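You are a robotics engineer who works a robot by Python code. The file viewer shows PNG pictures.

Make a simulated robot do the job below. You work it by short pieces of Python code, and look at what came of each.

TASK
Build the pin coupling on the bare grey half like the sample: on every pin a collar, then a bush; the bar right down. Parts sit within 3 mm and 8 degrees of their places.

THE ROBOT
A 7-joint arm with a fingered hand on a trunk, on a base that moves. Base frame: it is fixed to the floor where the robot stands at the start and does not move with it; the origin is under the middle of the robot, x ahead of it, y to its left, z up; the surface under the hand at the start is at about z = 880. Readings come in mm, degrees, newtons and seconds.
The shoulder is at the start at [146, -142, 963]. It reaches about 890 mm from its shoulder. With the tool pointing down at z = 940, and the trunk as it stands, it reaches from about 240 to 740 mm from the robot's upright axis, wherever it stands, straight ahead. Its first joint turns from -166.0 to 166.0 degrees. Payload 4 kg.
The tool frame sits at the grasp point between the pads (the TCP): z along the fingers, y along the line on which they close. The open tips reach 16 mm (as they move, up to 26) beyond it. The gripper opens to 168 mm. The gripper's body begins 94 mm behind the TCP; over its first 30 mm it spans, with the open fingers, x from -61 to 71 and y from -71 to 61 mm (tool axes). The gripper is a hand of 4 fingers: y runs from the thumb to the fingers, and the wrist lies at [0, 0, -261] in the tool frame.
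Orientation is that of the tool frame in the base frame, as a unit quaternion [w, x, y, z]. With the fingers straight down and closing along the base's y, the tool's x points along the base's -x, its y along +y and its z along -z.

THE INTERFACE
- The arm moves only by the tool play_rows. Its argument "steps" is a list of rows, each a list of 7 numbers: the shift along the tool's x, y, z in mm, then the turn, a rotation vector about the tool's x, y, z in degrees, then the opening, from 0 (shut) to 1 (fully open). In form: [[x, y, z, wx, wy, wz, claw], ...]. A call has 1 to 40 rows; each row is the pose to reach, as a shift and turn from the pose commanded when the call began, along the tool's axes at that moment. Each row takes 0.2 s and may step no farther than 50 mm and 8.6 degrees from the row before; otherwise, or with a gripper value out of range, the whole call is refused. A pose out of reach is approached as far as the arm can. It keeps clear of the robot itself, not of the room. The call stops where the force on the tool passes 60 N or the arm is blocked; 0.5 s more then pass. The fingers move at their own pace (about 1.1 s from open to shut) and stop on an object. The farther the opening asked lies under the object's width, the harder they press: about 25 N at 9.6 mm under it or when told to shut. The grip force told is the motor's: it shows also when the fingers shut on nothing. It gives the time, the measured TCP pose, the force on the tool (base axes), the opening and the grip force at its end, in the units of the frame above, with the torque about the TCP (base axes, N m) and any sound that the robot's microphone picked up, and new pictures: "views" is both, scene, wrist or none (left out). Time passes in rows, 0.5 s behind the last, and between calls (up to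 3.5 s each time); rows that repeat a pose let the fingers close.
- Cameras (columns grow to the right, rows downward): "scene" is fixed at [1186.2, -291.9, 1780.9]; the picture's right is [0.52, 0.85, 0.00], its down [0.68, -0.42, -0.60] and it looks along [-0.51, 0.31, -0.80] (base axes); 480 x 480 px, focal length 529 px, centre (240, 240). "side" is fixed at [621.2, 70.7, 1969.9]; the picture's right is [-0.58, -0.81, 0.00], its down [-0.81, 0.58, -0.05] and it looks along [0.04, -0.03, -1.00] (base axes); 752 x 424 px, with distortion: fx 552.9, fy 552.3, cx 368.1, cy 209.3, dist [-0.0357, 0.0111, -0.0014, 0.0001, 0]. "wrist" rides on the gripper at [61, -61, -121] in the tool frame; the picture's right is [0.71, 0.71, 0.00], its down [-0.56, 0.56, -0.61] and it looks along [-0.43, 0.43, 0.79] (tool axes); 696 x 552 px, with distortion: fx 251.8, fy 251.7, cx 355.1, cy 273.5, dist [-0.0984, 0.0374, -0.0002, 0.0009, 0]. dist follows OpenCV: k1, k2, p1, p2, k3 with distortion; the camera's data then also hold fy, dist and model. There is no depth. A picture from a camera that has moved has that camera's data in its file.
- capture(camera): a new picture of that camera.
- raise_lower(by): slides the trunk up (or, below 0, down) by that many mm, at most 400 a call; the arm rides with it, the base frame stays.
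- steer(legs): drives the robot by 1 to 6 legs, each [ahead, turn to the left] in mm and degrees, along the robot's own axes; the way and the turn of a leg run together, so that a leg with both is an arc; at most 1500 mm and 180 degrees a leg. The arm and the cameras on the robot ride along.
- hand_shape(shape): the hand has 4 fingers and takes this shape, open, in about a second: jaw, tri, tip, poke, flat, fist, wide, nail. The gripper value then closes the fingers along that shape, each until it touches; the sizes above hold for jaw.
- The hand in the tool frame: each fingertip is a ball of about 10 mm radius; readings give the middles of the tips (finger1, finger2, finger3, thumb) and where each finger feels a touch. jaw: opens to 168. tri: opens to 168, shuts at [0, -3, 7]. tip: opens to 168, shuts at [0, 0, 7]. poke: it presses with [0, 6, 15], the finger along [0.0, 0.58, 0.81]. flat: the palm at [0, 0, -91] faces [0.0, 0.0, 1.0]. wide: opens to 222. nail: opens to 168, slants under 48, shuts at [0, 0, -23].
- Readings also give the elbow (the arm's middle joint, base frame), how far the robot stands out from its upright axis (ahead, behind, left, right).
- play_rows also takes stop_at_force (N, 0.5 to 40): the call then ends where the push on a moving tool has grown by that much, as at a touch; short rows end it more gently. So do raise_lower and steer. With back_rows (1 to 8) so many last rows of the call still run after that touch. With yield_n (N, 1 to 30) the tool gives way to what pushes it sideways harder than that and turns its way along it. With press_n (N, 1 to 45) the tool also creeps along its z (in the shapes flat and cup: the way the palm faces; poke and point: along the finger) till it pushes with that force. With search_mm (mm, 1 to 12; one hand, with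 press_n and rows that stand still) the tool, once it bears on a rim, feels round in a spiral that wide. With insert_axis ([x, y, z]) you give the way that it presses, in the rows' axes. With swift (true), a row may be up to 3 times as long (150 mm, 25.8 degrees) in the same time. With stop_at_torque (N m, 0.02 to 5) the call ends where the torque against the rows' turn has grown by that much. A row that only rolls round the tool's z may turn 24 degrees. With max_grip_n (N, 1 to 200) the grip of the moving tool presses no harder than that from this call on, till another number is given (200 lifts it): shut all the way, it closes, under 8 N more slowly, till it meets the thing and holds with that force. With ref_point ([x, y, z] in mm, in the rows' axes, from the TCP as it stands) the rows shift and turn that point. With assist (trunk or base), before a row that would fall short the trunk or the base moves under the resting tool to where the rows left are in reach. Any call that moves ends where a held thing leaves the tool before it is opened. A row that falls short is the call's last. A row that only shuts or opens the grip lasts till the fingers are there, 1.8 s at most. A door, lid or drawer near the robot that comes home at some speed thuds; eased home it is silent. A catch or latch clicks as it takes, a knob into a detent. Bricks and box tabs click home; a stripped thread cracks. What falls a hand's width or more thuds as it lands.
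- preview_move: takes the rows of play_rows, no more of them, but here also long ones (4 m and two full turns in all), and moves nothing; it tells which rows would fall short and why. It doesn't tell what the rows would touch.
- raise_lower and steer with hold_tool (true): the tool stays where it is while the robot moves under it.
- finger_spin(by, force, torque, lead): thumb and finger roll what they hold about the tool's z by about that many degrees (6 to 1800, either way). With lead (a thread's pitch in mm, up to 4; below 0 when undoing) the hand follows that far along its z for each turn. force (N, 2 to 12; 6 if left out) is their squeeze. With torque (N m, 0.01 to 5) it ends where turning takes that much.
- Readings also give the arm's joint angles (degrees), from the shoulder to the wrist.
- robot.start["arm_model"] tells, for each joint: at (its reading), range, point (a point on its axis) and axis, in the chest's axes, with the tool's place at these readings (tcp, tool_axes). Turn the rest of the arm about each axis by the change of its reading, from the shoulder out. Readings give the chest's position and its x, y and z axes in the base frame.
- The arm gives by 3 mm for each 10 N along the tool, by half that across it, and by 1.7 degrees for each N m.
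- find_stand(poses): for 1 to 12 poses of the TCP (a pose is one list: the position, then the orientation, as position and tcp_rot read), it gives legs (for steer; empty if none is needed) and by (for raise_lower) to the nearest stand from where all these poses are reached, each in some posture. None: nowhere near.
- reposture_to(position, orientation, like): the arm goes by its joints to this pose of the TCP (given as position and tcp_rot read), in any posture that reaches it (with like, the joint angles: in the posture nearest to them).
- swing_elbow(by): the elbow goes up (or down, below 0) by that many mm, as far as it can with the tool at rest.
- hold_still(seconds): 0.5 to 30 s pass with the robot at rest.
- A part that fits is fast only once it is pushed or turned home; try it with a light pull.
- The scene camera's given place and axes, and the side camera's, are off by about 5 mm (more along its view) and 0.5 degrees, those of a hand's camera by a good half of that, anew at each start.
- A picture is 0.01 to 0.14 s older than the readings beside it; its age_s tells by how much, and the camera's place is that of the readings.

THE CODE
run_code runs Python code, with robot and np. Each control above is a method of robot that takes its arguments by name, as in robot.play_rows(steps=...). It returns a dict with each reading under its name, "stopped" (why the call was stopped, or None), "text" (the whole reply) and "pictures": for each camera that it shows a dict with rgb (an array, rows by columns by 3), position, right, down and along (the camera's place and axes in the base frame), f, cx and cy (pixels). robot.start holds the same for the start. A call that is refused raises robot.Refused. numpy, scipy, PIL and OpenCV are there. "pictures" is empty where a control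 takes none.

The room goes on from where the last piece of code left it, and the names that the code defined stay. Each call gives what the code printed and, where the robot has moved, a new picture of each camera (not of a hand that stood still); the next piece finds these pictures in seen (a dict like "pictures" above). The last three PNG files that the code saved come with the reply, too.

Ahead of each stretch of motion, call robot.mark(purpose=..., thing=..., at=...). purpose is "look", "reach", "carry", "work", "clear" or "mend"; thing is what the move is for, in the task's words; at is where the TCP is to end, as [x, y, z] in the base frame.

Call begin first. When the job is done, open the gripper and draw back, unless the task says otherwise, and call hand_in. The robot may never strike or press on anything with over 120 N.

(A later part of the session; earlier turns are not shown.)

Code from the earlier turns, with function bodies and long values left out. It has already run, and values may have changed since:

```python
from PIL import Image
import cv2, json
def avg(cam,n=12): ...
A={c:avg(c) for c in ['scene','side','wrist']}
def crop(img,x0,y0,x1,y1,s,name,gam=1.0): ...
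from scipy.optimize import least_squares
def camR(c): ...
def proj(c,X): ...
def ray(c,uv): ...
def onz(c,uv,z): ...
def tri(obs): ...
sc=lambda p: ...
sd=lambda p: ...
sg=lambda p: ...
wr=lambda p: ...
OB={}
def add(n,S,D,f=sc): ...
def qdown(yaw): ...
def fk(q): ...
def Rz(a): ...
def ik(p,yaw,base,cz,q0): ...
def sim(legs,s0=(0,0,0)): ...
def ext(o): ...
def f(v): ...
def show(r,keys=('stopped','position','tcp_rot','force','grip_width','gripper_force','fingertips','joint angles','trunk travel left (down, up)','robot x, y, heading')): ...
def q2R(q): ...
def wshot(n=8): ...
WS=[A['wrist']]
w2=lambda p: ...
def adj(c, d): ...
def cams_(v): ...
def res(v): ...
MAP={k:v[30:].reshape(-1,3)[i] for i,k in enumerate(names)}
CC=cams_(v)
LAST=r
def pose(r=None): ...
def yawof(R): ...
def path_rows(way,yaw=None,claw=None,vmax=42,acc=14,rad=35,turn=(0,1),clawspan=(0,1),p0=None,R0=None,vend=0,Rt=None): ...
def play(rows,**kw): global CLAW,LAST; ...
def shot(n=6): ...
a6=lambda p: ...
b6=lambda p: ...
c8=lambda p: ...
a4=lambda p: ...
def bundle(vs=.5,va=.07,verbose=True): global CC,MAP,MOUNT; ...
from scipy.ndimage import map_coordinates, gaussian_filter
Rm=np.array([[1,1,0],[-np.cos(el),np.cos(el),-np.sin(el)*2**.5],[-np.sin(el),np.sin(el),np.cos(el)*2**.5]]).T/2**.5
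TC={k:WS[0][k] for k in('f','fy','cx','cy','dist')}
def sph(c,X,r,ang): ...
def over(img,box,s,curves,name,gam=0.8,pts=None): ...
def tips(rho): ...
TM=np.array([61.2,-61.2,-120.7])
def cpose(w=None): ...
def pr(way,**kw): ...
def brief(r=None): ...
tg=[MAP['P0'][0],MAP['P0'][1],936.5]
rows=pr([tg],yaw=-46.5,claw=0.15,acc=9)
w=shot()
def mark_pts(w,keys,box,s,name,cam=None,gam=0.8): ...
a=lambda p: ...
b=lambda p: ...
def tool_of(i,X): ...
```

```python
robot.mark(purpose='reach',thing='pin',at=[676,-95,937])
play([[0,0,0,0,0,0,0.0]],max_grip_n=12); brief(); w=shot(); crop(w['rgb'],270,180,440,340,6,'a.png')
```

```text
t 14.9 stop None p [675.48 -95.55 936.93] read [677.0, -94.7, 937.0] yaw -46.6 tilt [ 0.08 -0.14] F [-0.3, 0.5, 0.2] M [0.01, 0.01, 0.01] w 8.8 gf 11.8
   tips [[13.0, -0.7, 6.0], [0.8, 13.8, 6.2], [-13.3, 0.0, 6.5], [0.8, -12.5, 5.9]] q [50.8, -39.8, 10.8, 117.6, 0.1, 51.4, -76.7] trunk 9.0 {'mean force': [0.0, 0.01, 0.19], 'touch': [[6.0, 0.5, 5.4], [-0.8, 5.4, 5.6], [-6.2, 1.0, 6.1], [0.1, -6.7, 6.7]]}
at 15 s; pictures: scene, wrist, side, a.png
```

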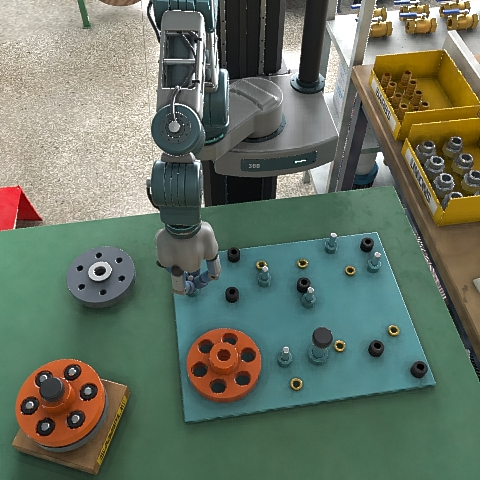

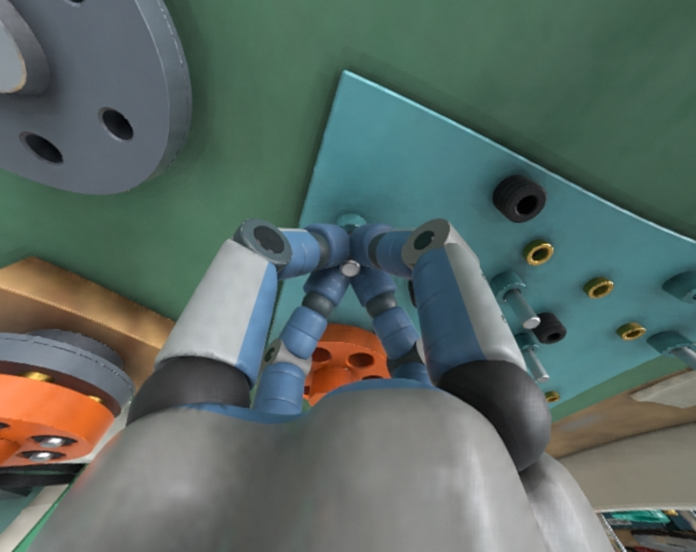

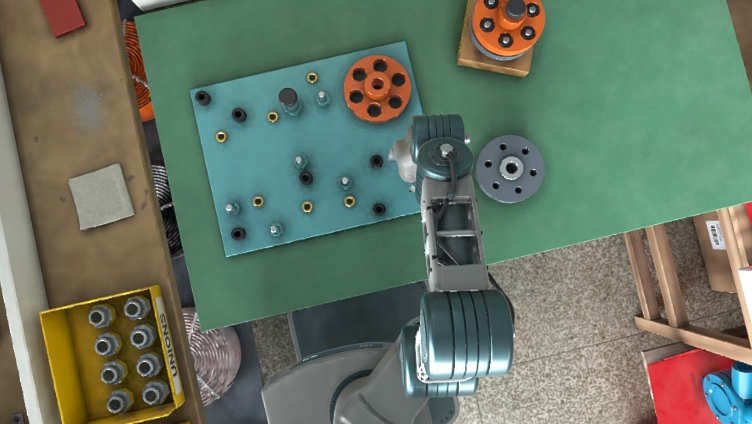

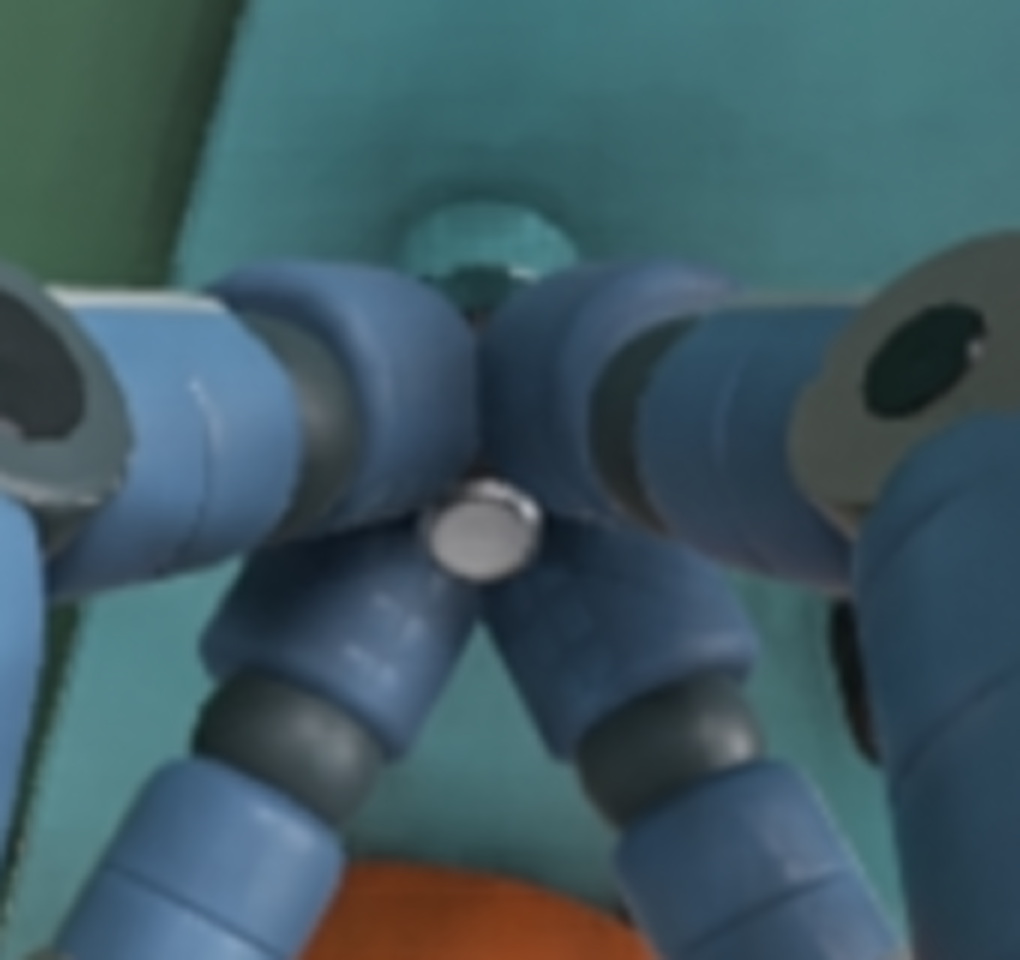

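```python
p0,R0=cpose(); h=MAP['H2']; tg=[h[0],h[1],978]
rows=pr([[p0[0],p0[1],1000],[h[0],h[1],1000],tg],yaw=-46.5,rad=[30,20],acc=9,vmax=35)
print(np.array(rows))
robot.mark(purpose='carry',thing='pin',at=[float(x) for x in tg])
play(rows); brief(); w=shot(); mark_pts(w,MAP,(220,100,480,330),5,'a.png')
sc_=avg('scene',4); crop(sc_['rgb'],60,200,200,320,8,'b.png')
```

```text
[[  -0.01   -0.     -4.18   -0.      0.     -0.      0.  ]
 [  -0.05   -0.01  -16.73   -0.      0.01   -0.01    0.  ]
 [  -0.14   -0.23  -37.64   -0.01    0.03   -0.02    0.  ]
 [  -3.24  -15.19  -60.66   -0.01    0.05   -0.04    0.  ]
 [  -9.67  -46.8   -63.01   -0.02    0.08   -0.06    0.  ]
 [ -16.14  -78.68  -62.98   -0.02    0.1    -0.08    0.  ]
 [ -21.97 -107.38  -62.94   -0.03    0.13   -0.1     0.  ]
 [ -25.76 -126.17  -56.79   -0.03    0.14   -0.12    0.  ]
 [ -26.52 -130.02  -45.1    -0.04    0.15   -0.12    0.  ]
 [ -26.52 -130.1   -40.91   -0.04    0.16   -0.13    0.  ]]
t 17.3 stop None p [ 600.05 -204.83  976.71] read [600.7, -205.6, 977.2] yaw -46.5 tilt [0.2  0.01] F [0.7, -0.5, -0.1] M [-0.05, 0.0, 0.0] w 8.8 gf 12.3
   tips [[13.0, -0.7, 6.0], [0.8, 13.8, 6.2], [-13.3, 0.0, 6.5], [0.8, -12.5, 5.9]] q [60.2, -30.7, 13.5, 104.9, -0.4, 61.5, -94.8] trunk 9.0 {'touch': [[5.6, 0.5, 5.1], [-0.4, 5.7, 6.5], [-5.8, 0.8, 5.8], [-0.2, -6.0, 5.5]]}
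at 17 s; pictures: scene, wrist, side, a.png, b.png
```

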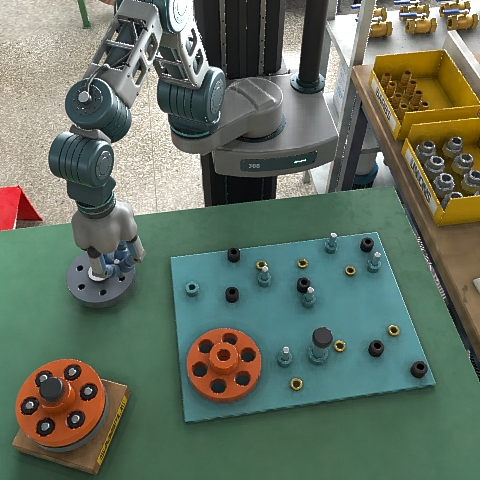

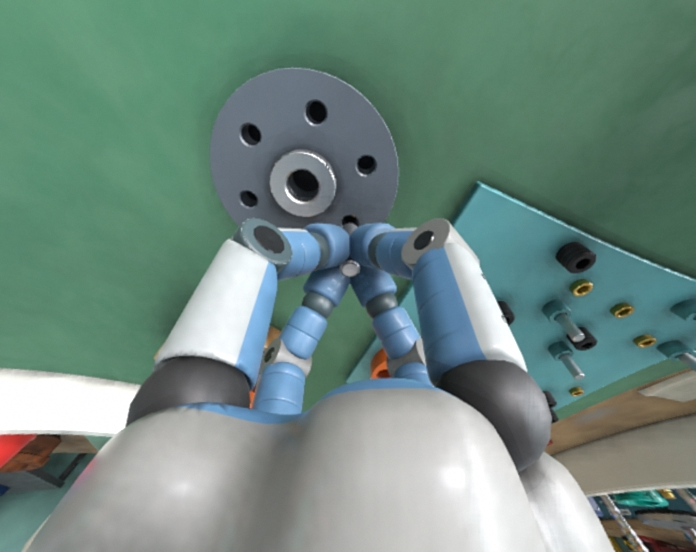

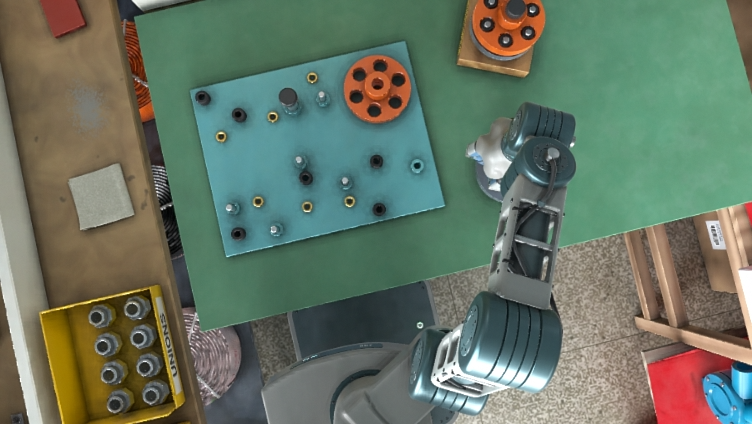

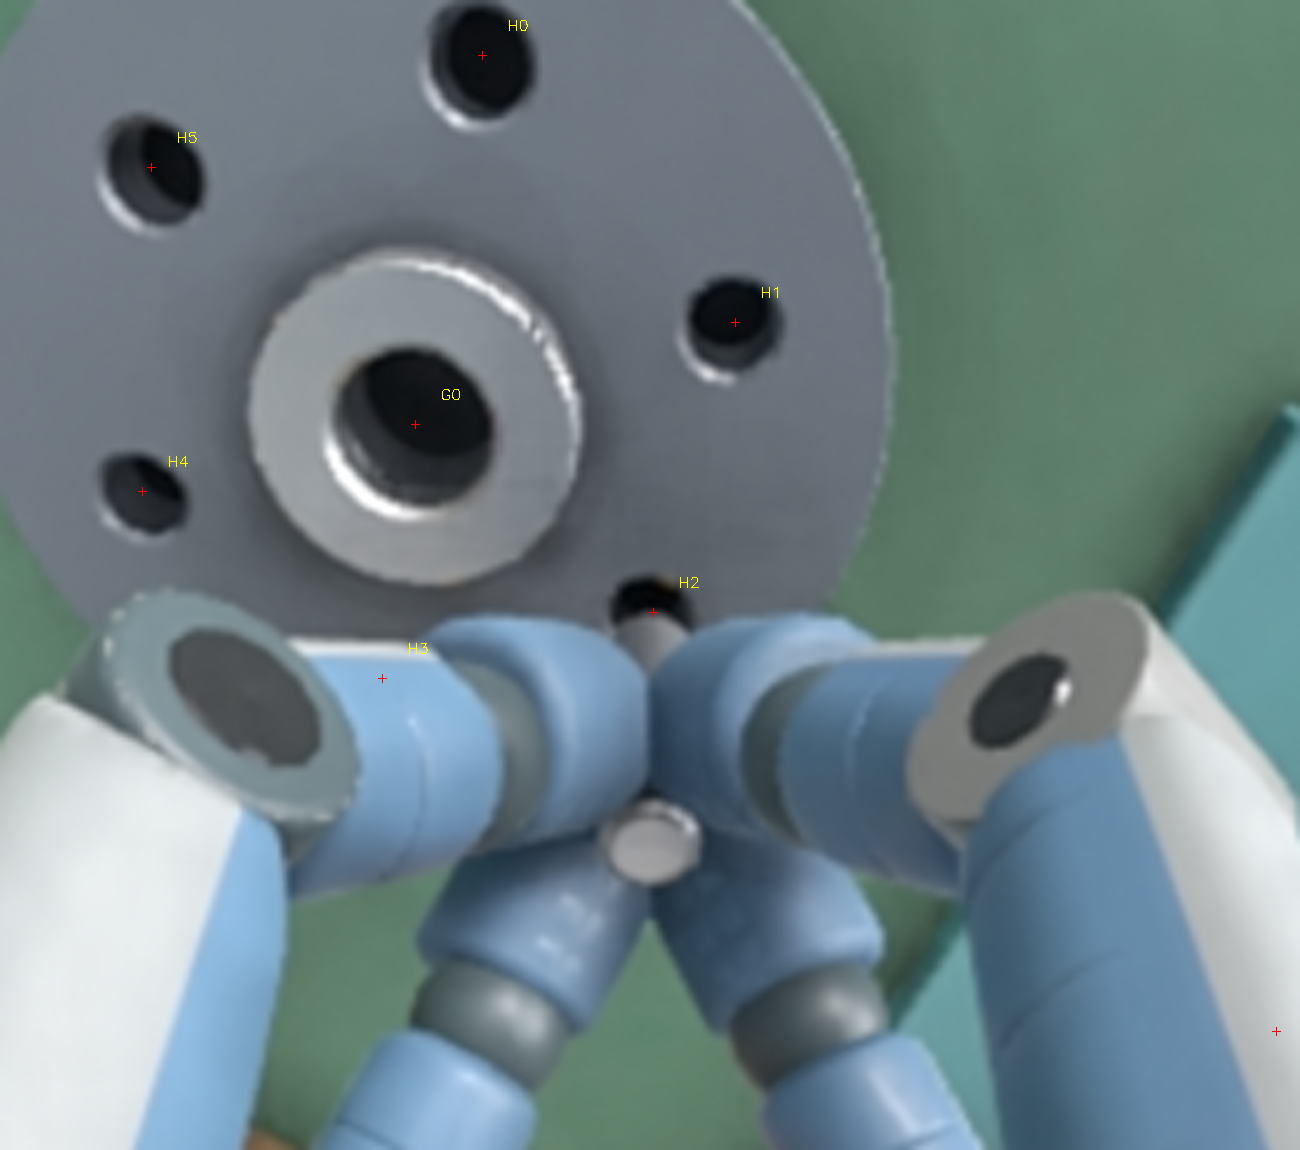

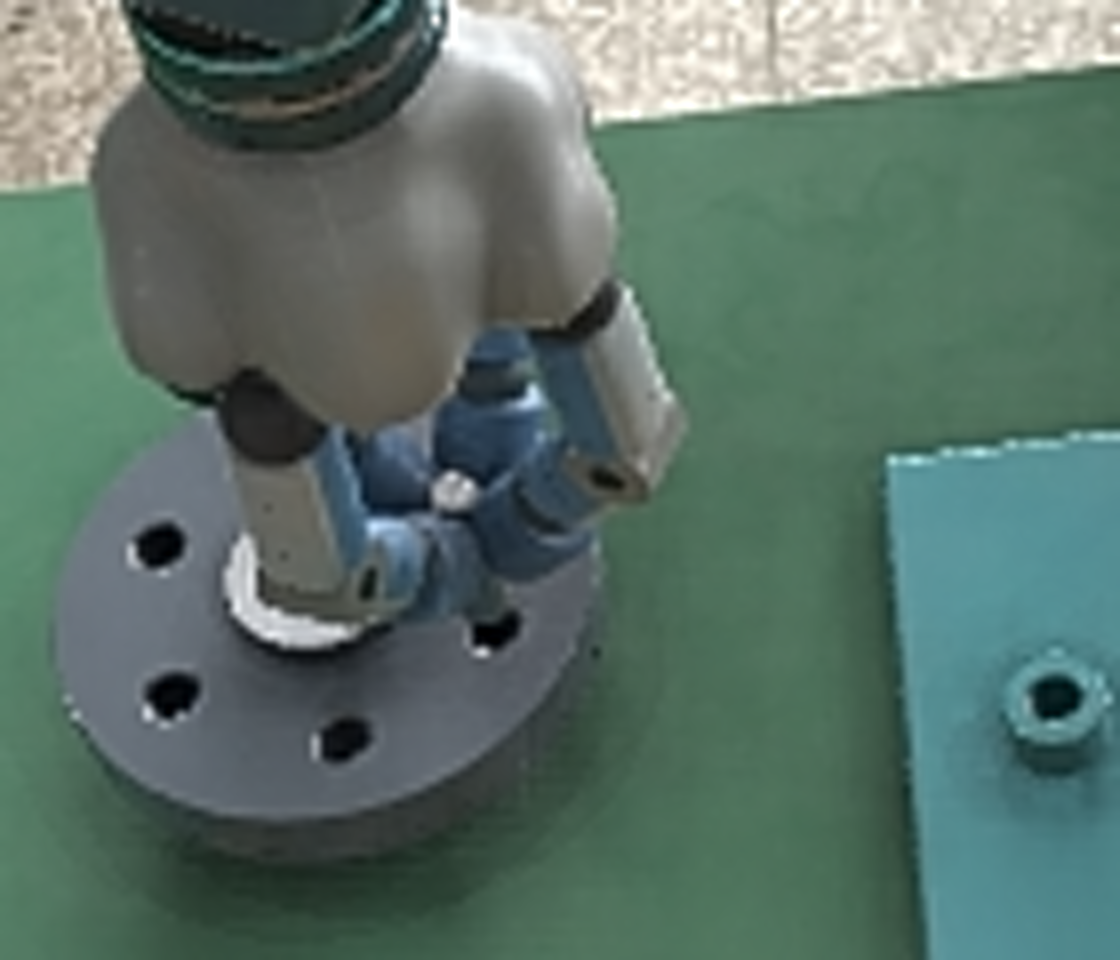

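```python
def circ(C,r,ang):
    a=np.radians(ang); return np.c_[C[0]+r*np.cos(a),C[1]+r*np.sin(a),np.full(len(a),C[2])]
def prep(img,s=0.6): return gaussian_filter(np.asarray(img,np.float32),(s,s,0))
def samp(im,uv):
    return np.stack([map_coordinates(im[...,k],[uv[...,1]-.5,uv[...,0]-.5],order=1,mode='nearest') for k in range(im.shape[2])],-1)
def edges(im,uv,nrm,span=3,pol=0,feat=None):
    t=np.arange(-span-.5,span+.51,.25); P=uv[:,None,:]+t[None,:,None]*nrm[:,None,:]; V=samp(im,P)
    if feat is not None: V=feat(V)[...,None]
    G=V[:,4:]-V[:,:-4]; g=np.linalg.norm(G,axis=2) if pol==0 else pol*G.mean(2); tt=t[2:-2]
    j=np.argmax(g,1); jj=np.clip(j,1,len(tt)-2); i=np.arange(len(uv)); a,b,c=g[i,jj-1],g[i,jj],g[i,jj+1]
    off=np.clip(0.5*(a-c)/np.minimum(a-2*b+c,-1e-6),-1,1); ok=(j==jj)&(uv[:,0]>4)&(uv[:,0]<im.shape[1]-4)&(uv[:,1]>4)&(uv[:,1]<im.shape[0]-4)
    return uv+nrm*(tt[jj]+off*.25)[:,None],b*ok
def circ2d(cam,C,r,ang):
    u=proj(cam,circ(C,r,ang)); t=proj(cam,circ(C,r,ang+1))-proj(cam,circ(C,r,ang-1)); n=np.c_[t[:,1],-t[:,0]]; n/=np.linalg.norm(n,axis=1)[:,None]
    n*=np.sign(((proj(cam,circ(C,r+.3,ang))-u)*n).sum(1))[:,None]; return u,n
a5=lambda p:np.array([220,100])+np.array(p)/5.
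iw=len(WS)-1; print(iw)
for k,u in dict(H0=a5((479,66)),H5=a5((151,175)),H1=a5((732,329)),H4=a5((142,497)),G0=a5((412,432))).items(): OB[k][iw]=u
mark_pts(w,MAP,(480,200,696,420),6,'a.png')
Hc=np.mean([MAP[f'H{i}'] for i in range(6)],0)
cam=adj(w,MOUNT)
ang=np.arange(0,360,2.)
over(w['rgb'],(200,55,410,290),6,[(proj(cam,circ(Hc,64,ang)),(255,0,0)),(proj(cam,circ(Hc+[0,0,7],22.5,ang[::2])),(255,0,0)),(proj(cam,circ(Hc+[0,0,7],12,ang[::3])),(255,0,0))]+[(proj(cam,circ(MAP[f'H{i}'],7.5,ang[::5])),(255,0,0)) for i in range(6)],'b.png')
```

```text
6
at 17 s; pictures: a.png, b.png
```

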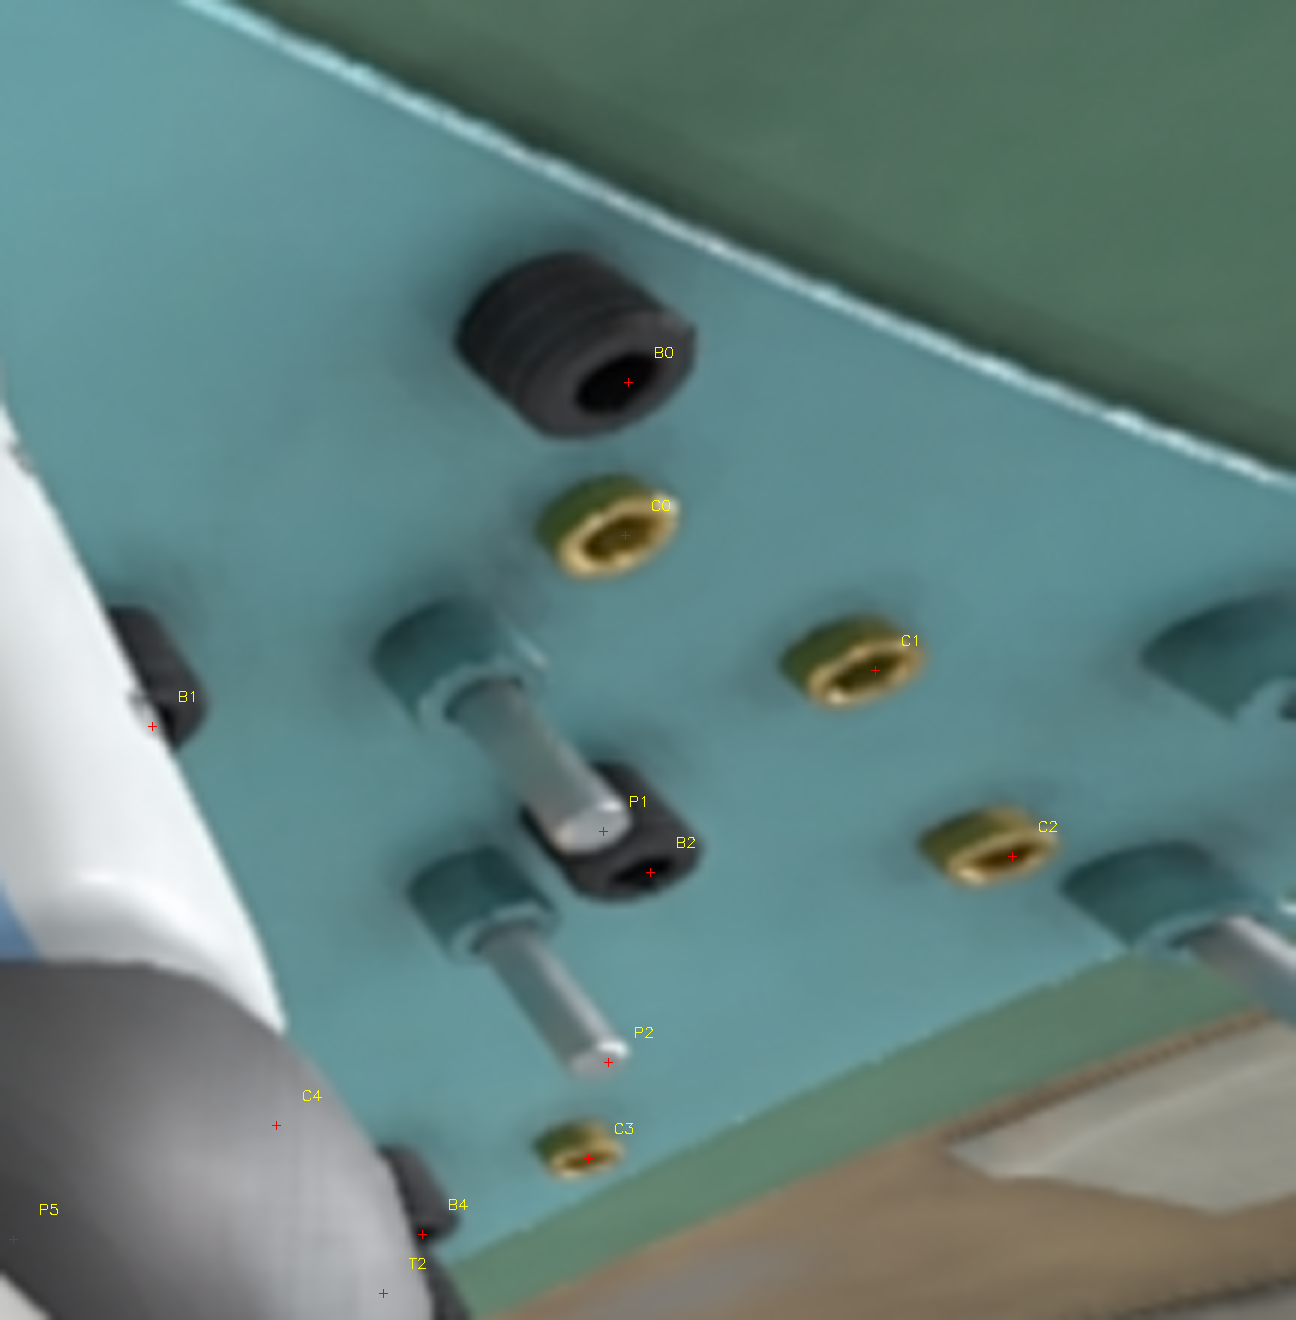

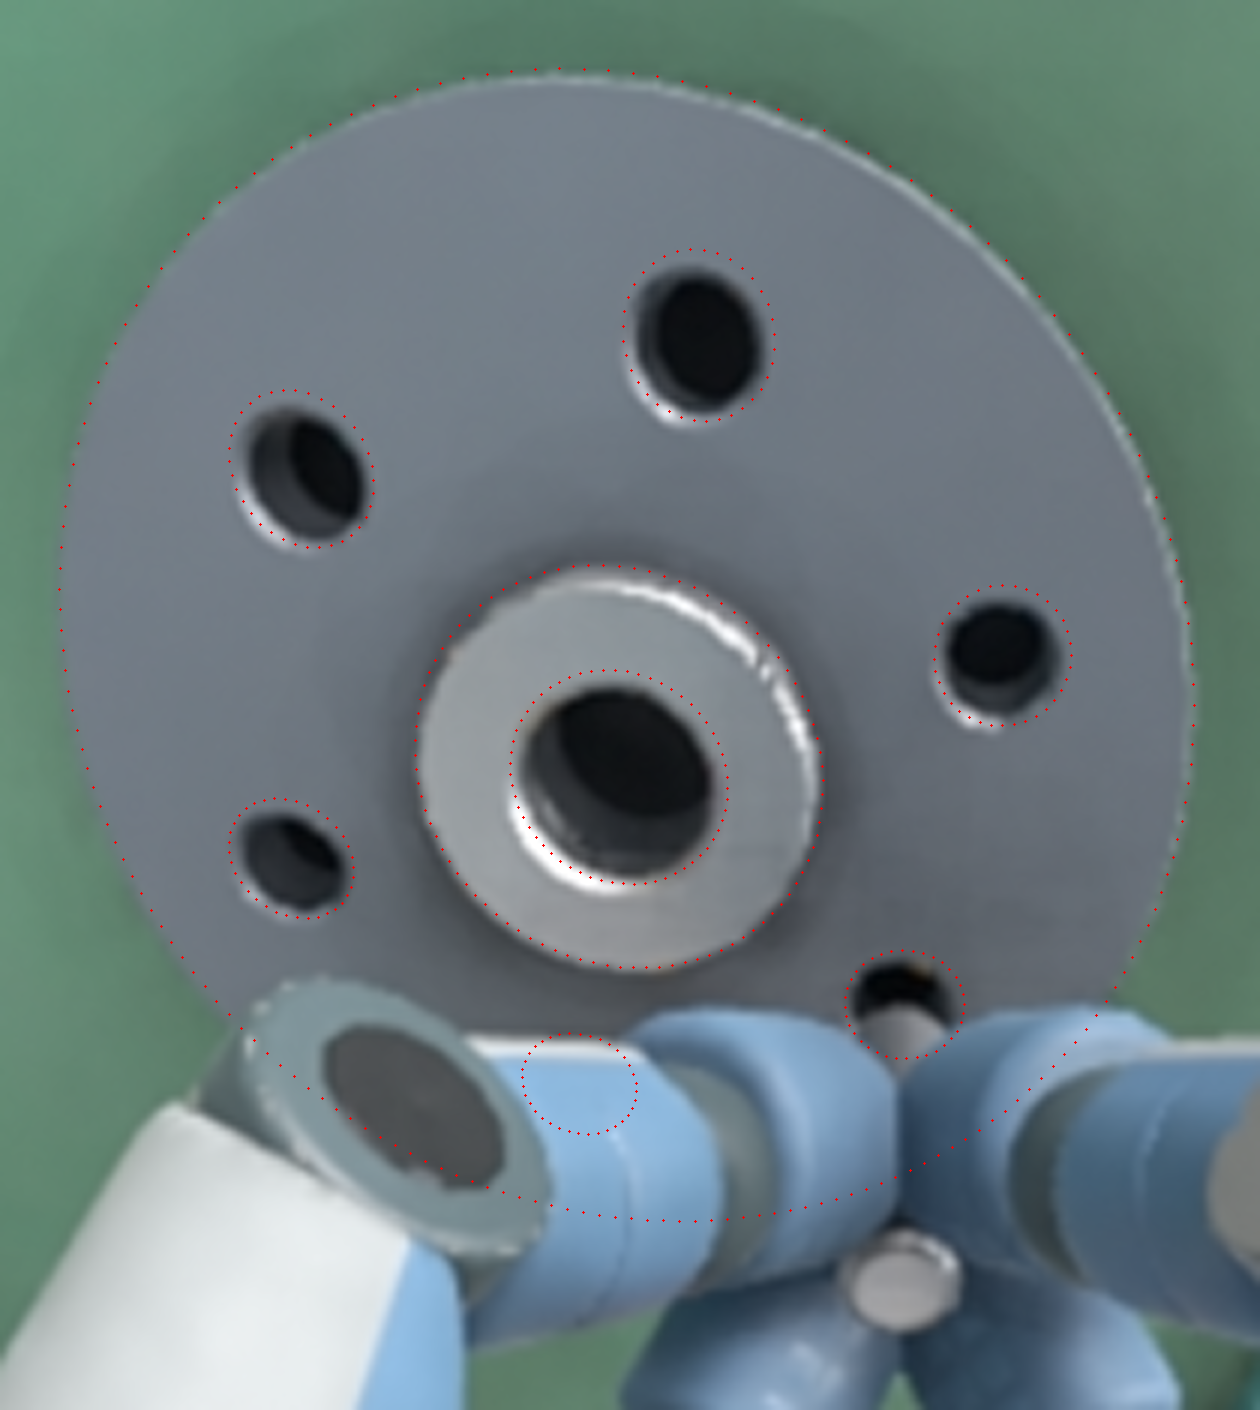

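```python
a=lambda p:np.array([480,200])+np.array(p)/6.
for k,u in dict(B0=a((615,383)),C0=a((617,538)),C1=a((864,672)),C2=a((1000,857)),P1=a((593,828)),B2=a((641,874)),P2=a((599,1058)),C3=a((584,1160))).items(): OB[k][6]=u
AXOBS=[np.array([350.45,268.9])]
def bundle(vs=.55,va=.08,verbose=True):
    global MAP,CC,MOUNT
    names=[k for k in OB if len(OB[k])>=2]; views=sorted({c for k in names for c in OB[k] if isinstance(c,int)}); nv=18+6*len(views)
    sig=np.r_[4,4,7,.4,.4,.4,4,4,7,.4,.4,.4,3,3,3,.25,.25,.25,[vs,vs,vs,va,va,va]*len(views)]
    def cams(v):
        C={'scene':adj(A['scene'],v[:6]),'side':adj(A['side'],v[6:12])}
        for j,i in enumerate(views): C[i]=adj(adj(WS[i],v[18+6*j:24+6*j]),v[12:18])
        return C
    IX={c:[i for i,k in enumerate(names) if c in OB[k]] for c in ['scene','side']+views}
    UV={c:np.array([OB[names[i]][c] for i in IX[c]]) for c in IX}
    def res(v):
        C=cams(v); X=v[nv:].reshape(-1,3); o=[v[:nv]/sig]
        for c in C: o.append(((proj(C[c],X[IX[c]])-UV[c])/0.35).ravel())
        for g in 'TCBPH':
            z=np.array([X[i,2] for i,k in enumerate(names) if k[0]==g]); o.append((z-z.mean())/0.2)
        ct=adj(TC,v[12:18]); zt=(camR(ct)@(camR(C[4]).T@(X[names.index('P0')]-C[4]['position']))+ct['position'])[2]
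        o.append((proj(ct,[0,0,zt])[0]-AXOBS[0])/0.7)
        return np.concatenate(o)
    s=least_squares(res,np.r_[np.zeros(nv),np.array([MAP[k] for k in names]).ravel()],loss='soft_l1'); v=s.x
    for i,k in enumerate(names): MAP[k]=v[nv+3*i:nv+3*i+3]
    CC=cams(v); MOUNT=v[12:18].copy(); sd_=np.sqrt(np.diag(np.linalg.inv(s.jac.T@s.jac)))
    if verbose:
        print(s.cost,len(s.fun)); print(v[:nv].reshape(-1,6)); print('sd mount',sd_[12:18])
        for i,k in enumerate(names): print(k,MAP[k],sd_[nv+3*i:nv+3*i+3],{c:(proj(CC[c],MAP[k])[0]-OB[k][c]).round(1).tolist() for c in OB[k] if np.abs(proj(CC[c],MAP[k])[0]-OB[k][c]).max()>.6})
bundle()
print('H2 in tool',tool_of(6,MAP['H2']),'pin top',tool_of(4,MAP['P0']))
ct=adj(TC,MOUNT); zt=tool_of(4,MAP['P0'])[2]
over(w['rgb'],(325,205,375,285),14,[(proj(ct,circ([0,0,zt],5,ang[::4])),(255,0,0)),(proj(ct,circ([0,0,zt+1],6,ang[::4])),(255,255,0)),(proj(ct,circ([0,0,zt+48],5,ang[::4])),(255,0,0)),(proj(ct,circ([0,0,zt+47],6,ang[::4])),(255,255,0)),(proj(CC[6],circ(MAP['H2']-[0,0,1],6.3,ang[::4])),(0,255,255))],'a.png')
```

```text
42.17087915619389 348
[[-2.1   0.51  2.24  0.12 -0.28 -0.28]
 [ 1.98 -0.02  2.34  0.1   0.45  0.04]
 [ 2.95 -0.27 -1.47 -0.01 -0.05 -0.06]
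 [-0.12 -0.1  -0.07 -0.03 -0.02  0.03]
 [ 0.23 -0.44 -0.14  0.02  0.02  0.09]
 [-0.02 -0.04  0.15 -0.01 -0.   -0.04]
 [-0.05  0.62  0.82 -0.01 -0.03 -0.12]
 [ 0.28  0.06 -0.72  0.03  0.04  0.01]]
sd mount [0.49 1.83 2.2  0.09 0.1  0.13]
T0 [581.65 -96.26 893.71] [1.02 0.87 3.15] {}
T1 [746.72 305.82 893.71] [1.57 1.77 3.15] {}
T2 [1058.15  177.49  893.67] [1.91 1.68 3.15] {}
T3 [ 891.39 -225.03  893.68] [1.1  0.94 3.14] {}
C0 [695.46  49.28 901.68] [0.94 0.9  3.07] {}
C1 [734.02 121.87 901.61] [1.1  1.11 3.07] {}
C2 [797.36 193.49 901.56] [1.34 1.37 3.08] {}
C3 [943.32 179.63 901.7 ] [1.62 1.47 3.08] {}
C4 [916.98  75.38 901.6 ] [1.39 1.2  3.08] {}
C5 [936.07 -31.88 901.64] [1.32 1.08 3.08] {}
B0 [648.87  12.42 916.32] [0.84 0.79 3.04] {3: [-0.9, 0.2]}
B1 [727.01 -37.42 916.48] [0.9  0.72 3.05] {}
B2 [779.79  91.69 916.39] [1.15 1.07 3.04] {}
B3 [766.73 258.69 916.41] [1.49 1.62 3.05] {}
B4 [955.31 127.02 916.42] [1.57 1.38 3.05] {}
B5 [1024.28  165.03  916.43] [1.79 1.57 3.05] {}
P0 [675.59 -96.04 941.65] [0.68 0.57 2.99] {}
P1 [729.52  34.83 941.71] [0.95 0.86 2.99] {}
P2 [811.27  81.95 941.53] [1.17 1.05 2.99] {}
P3 [731.93 195.04 941.66] [1.23 1.33 3.  ] {}
P4 [812.92 239.59 941.66] [1.43 1.51 2.99] {}
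P5 [887.31 -24.04 941.64] [1.19 0.98 2.99] {}
bar0 [910.7   31.18 975.68] [1.33 1.13 3.08] {}
O0 [ 842.49 -120.79  943.73] [1.06 0.8  2.99] {}
H0 [ 525.05 -223.22  926.25] [0.67 0.59 2.95] {}
H1 [ 556.79 -193.2   926.28] [0.65 0.55 2.95] {}
H2 [ 598.79 -205.45  926.26] [0.64 0.54 2.95] {}
H3 [ 608.87 -248.25  926.27] [0.65 0.59 2.95] {}
H4 [ 577.01 -278.19  926.24] [0.68 0.62 2.95] {}
H5 [ 535.11 -265.84  926.24] [0.68 0.62 2.95] {}
G0 [ 566.84 -235.77  933.5 ] [0.67 0.58 2.99] {}
H2 in tool [-0.09 -1.44 51.  ] pin top [ 0.36 -0.9  -4.98]
at 17 s; pictures: a.png
```

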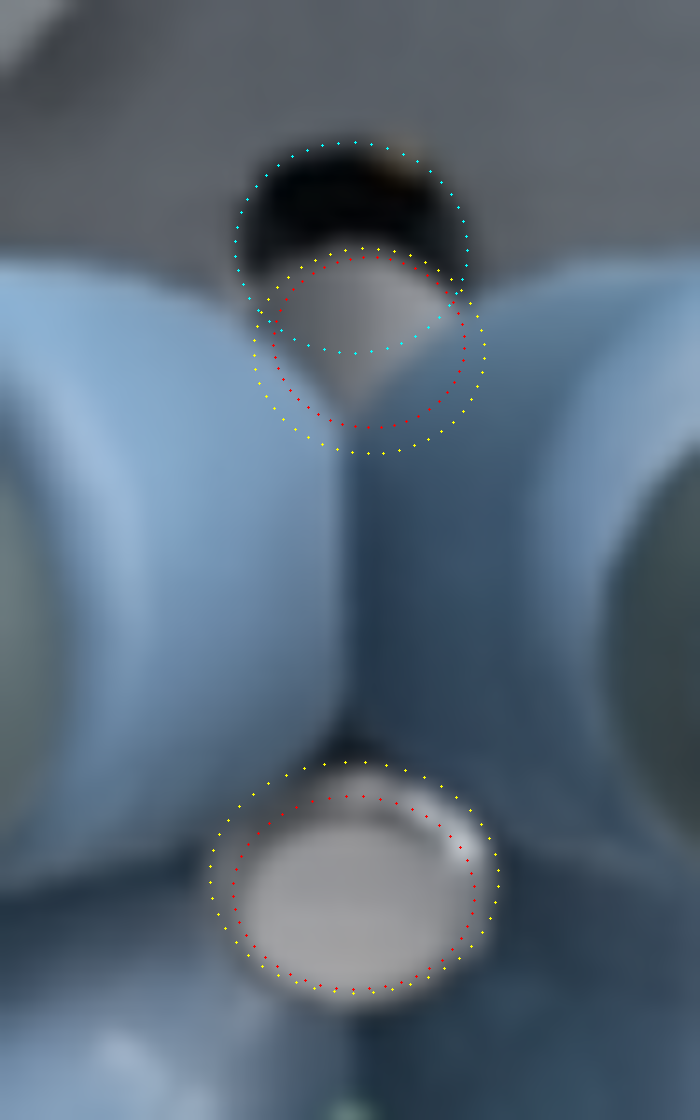

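```python
rows=[[-0.15,-0.7,z,0,0,0,0.] for z in (4,7,10,13,16,18,20,22,24,26,28)]
robot.mark(purpose='carry',thing='pin',at=[599,-205,955])
play(rows,stop_at_force=3); brief(); print(LAST['text']); w=shot(); mark_pts(w,MAP,(200,80,480,330),5,'a.png')
```

```text
t 20.1 stop stopped in row 11: the force on the tool changed by as much as was asked; the commanded pose now lies on the row's line, as far along as the tool got p [ 600.39 -205.14  952.32] read [599.3, -206.9, 952.5] yaw -46.5 tilt [0.08 0.16] F [-0.8, -0.7, 0.2] M [-0.01, 0.01, 0.04] w 8.9 gf 12.5
   tips [[13.0, -0.7, 6.0], [0.8, 13.8, 6.2], [-13.3, 0.0, 6.5], [0.8, -12.5, 5.9]] q [60.4, -30.8, 15.7, 107.2, -0.3, 57.0, -94.9] trunk 9.0 {'touch': [[5.8, -0.4, 6.2], [-0.2, 6.6, 5.7], [-5.5, 0.6, 5.8], [-0.2, -5.5, 6.3]], 'stopped in row 11': "the force on the tool changed by as much as was asked; the commanded pose now lies on the row's line, as far along as the tool got"}
time: 20.1
position: [599.3, -206.9, 952.5]
tcp_rot: [0.002, 0.395, 0.919, 0.001]
force: [-0.8, -0.7, 0.2]
moment: [-0.01, 0.01, 0.04]
grip_width: 8.9
gripper_force: 12.5
shape: jaw
fingertips: [[13.0, -0.7, 6.0], [0.8, 13.8, 6.2], [-13.3, 0.0, 6.5], [0.8, -12.5, 5.9]]
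touch: [[5.8, -0.4, 6.2], [-0.2, 6.6, 5.7], [-5.5, 0.6, 5.8], [-0.2, -5.5, 6.3]]
joint angles: [60.4, -30.8, 15.7, 107.2, -0.3, 57.0, -94.9]
elbow: [437.5, -5.5, 1335.7]
joints allow a turn about the tool's z of: [290.0, -80.0]
trunk travel left (down, up): [-581.0, 9.0]
robot x, y, heading: [296.0, 267.5, -22.2]
stands out: [524.0, 255.0, 267.0, 387.0]
chest position: [294.3, 267.7, 1097.1]
chest axes: [[0.9265, -0.3764, 0.0001], [0.3764, 0.9265, 0.0], [-0.0001, 0.0, 1.0]]
stopped in row 11: the force on the tool changed by as much as was asked; the commanded pose now lies on the row's line, as far along as the tool got
at 20 s; pictures: scene, wrist, side, a.png
```

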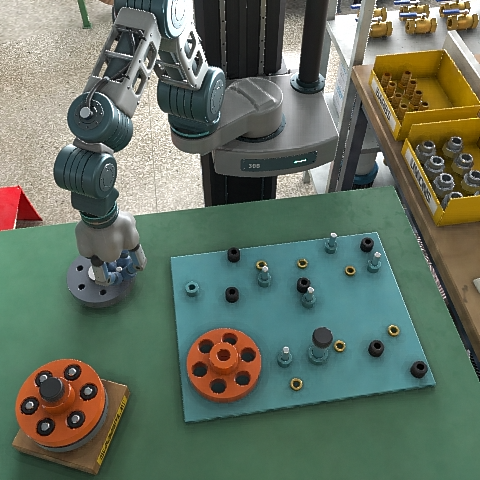

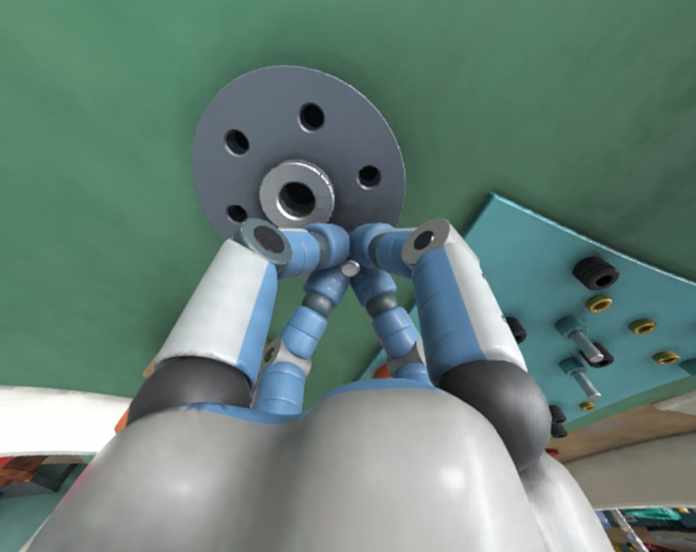

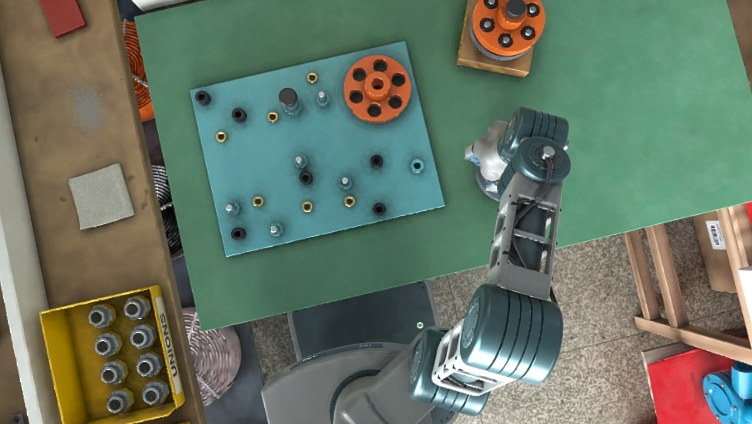

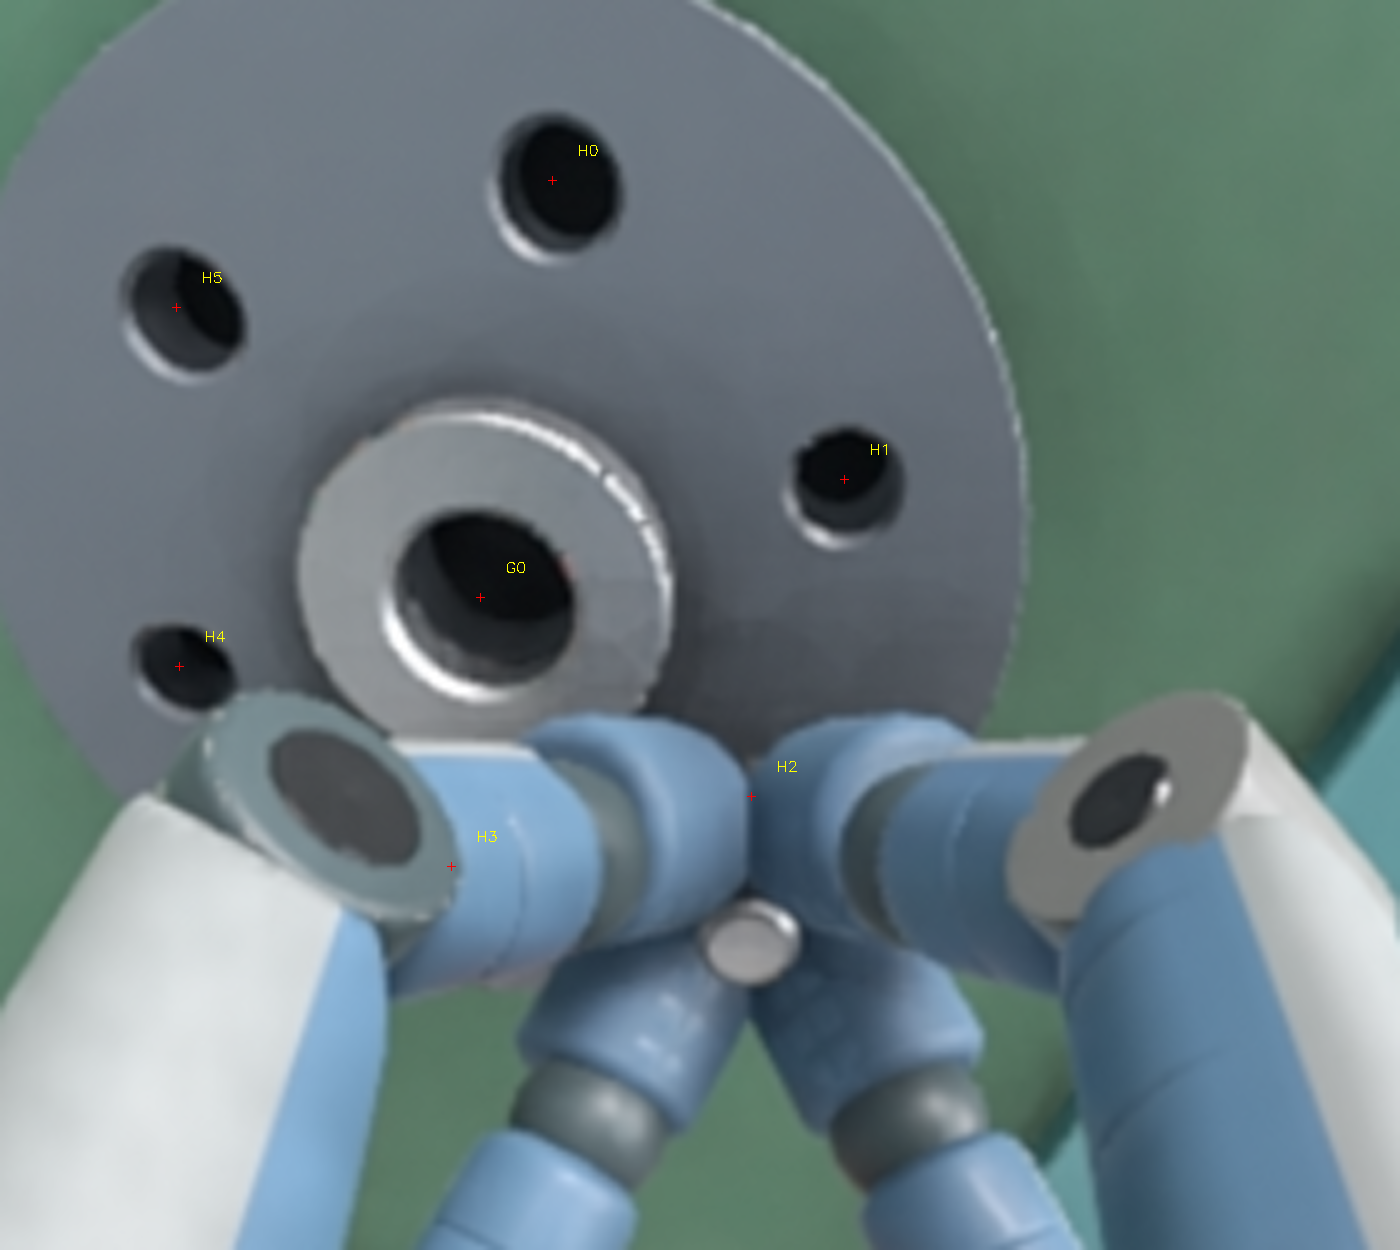

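```python
ct=adj(TC,MOUNT)
def onplane(c,uv,ax,val):
    d=ray(c,uv)[0]; return c['position']+d*(val-c['position'][ax])/d[ax]
for nm,uv in [('pin',(269,239)),('w26',(251,231)),('w47',(235,220)),('open',(183,199))]:
    print(nm,onplane(ct,uv,0,11.))
for nm,uv in [('pin',(425,239)),('w26',(440,231)),('w47',(464,217)),('open',(506,201))]:
    print(nm,onplane(ct,uv,1,-11.))
print('far',onplane(ct,(311,311),1,0.),onplane(ct,(284,358),1,0.))
cam=adj(w,MOUNT)
GC=np.mean([MAP[f'H{i}'] for i in range(6)],0); GA=np.mean([(np.degrees(np.arctan2(*(MAP[f'H{i}']-GC)[1::-1]))+60*i-163.5+180)%360-180 for i in range(6)])+163.5
print(GC,GA)
def hole(i,C=None,A_=None):
    C=GC if C is None else C; a=np.radians((GA if A_ is None else A_)-60*i); return C+[44*np.cos(a),44*np.sin(a),0]
def fingermask(img):
    a=np.asarray(img,np.float32); return None
def fit_grey(w,free=(),skip=(),show=None,rim=64.0,verbose=True):
    """camera-relative place of the grey half: returns centre (base frame of this picture) and hole angle"""
    cam=adj(w,MOUNT); im=prep(w['rgb']); C=GC.copy(); An=GA; ang=np.arange(0,360,2.); ah=np.arange(0,360,12.)
    gf=lambda V:(V[...,0]+V[...,2]-2*V[...,1])/(V.sum(-1)+30)*300
    for it,span in enumerate((5,3,2)):
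        u,n=circ2d(cam,C,rim,ang); e,g=edges(im,u,n,span,-1,gf)
        out=gf(samp(im,u+n*(span+1))); inn=gf(samp(im,u-n*(span+1))); bl=samp(im,u-n*(span+1)); 
        d=circ(C,rim,ang)[:,:2]; facing=((cam['position'][:2]-d)*(d-C[:2])).sum(1)/rim
        ok=(g>6)&(out<-25)&(inn>-12)&(facing<2)&((bl[:,2]-bl[:,0])/(bl.sum(1))<0.085)
        items=[(-1,ang[ok],e[ok],n[ok])]
        for i in free:
            u,n=circ2d(cam,hole(i,C,An)-[0,0,1],RH,ah); e,g=edges(im,u,n,span,1); dk=samp(im,e-n*1.5).mean(1); ok=(g>8)&(dk<75)
            items.append((i,ah[ok],e[ok],n[ok]))
        def f(v):
            o=[]
            for i,a,e,n in items:
                if len(a)==0: continue
                P=circ(v[:3],rim,a) if i<0 else circ(hole(i,v[:3],v[3])-[0,0,1],v[4],a)
                o.append(((proj(cam,P)-e)*n).sum(1)/0.3)
            return np.r_[np.concatenate(o),(v[2]-GC[2])/1.0,(v[3]-GA)/0.2,(v[4]-RH)/0.2]
        s=least_squares(f,np.r_[C,An,RH],loss='cauchy'); C=s.x[:3]; An=s.x[3]
    if verbose: print('grey',s.x,'d',C-GC,'n',[len(x[1]) for x in items],'med',np.median(np.abs(s.fun))*.3)
    if show:
        cv=[(proj(cam,circ(C,rim,ang)),(255,0,0))]+[(proj(cam,circ(hole(i,C,An)-[0,0,1],RH,ah)),(255,0,0)) for i in range(6)]+[(x[2],(255,255,0)) for x in items]
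        u=proj(cam,circ(C,rim,ang)); box=(max(0,int(u[:,0].min())-8),max(0,int(u[:,1].min())-8),min(696,int(u[:,0].max())+8),min(552,int(u[:,1].max())+8))
        over(w['rgb'],box,5,cv,show)
    return C,An,cam
RH=6.3
def to_tool(cam,X): 
    ct=adj(TC,MOUNT); return (camR(ct)@(camR(cam).T@(np.atleast_2d(X)-cam['position']).T)).T.squeeze()+ct['position']
C,An,cam=fit_grey(WS[6],(0,1,4,5),show='a.png'); print(to_tool(cam,hole(2,C,An)))
C,An,cam=fit_grey(WS[7],(0,1,4,5)); print(to_tool(cam,hole(2,C,An)))
over(WS[7]['rgb'],(215,95,390,200),8,[(proj(cam,circ(hole(i,C,An)-[0,0,dz],6.3,ang[::4])),col) for i in (0,1,5) for dz,col in((1,(255,0,0)),(16,(0,255,255)))],'b.png',0.5)
```

```text
pin [ 11.   -50.09 -44.87]
w26 [ 11.   -56.58 -47.34]
w47 [ 11.   -62.63 -47.62]
open [ 11.   -76.9  -54.28]
pin [ 49.92 -11.   -44.69]
w26 [ 55.74 -11.   -46.32]
w47 [ 64.42 -11.   -48.15]
open [ 75.89 -11.   -54.37]
far [-33.94   0.   -15.69] [-53.8   -0.   -39.64]
[ 566.94 -235.69  926.26] 163.41499217755808
grey [ 566.78 -235.47  927.25  163.54    6.24] d [-0.16  0.22  0.99] n [119, 30, 30, 30, 30] med 0.33253714403052964
[ 0.82 -1.36 49.46]
grey [ 567.35 -234.99  926.92  163.53    6.29] d [0.41 0.7  0.67] n [117, 30, 30, 30, 30] med 0.30856238452156654
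[ 1.08 -0.59 25.39]
at 20 s; pictures: a.png, b.png
```

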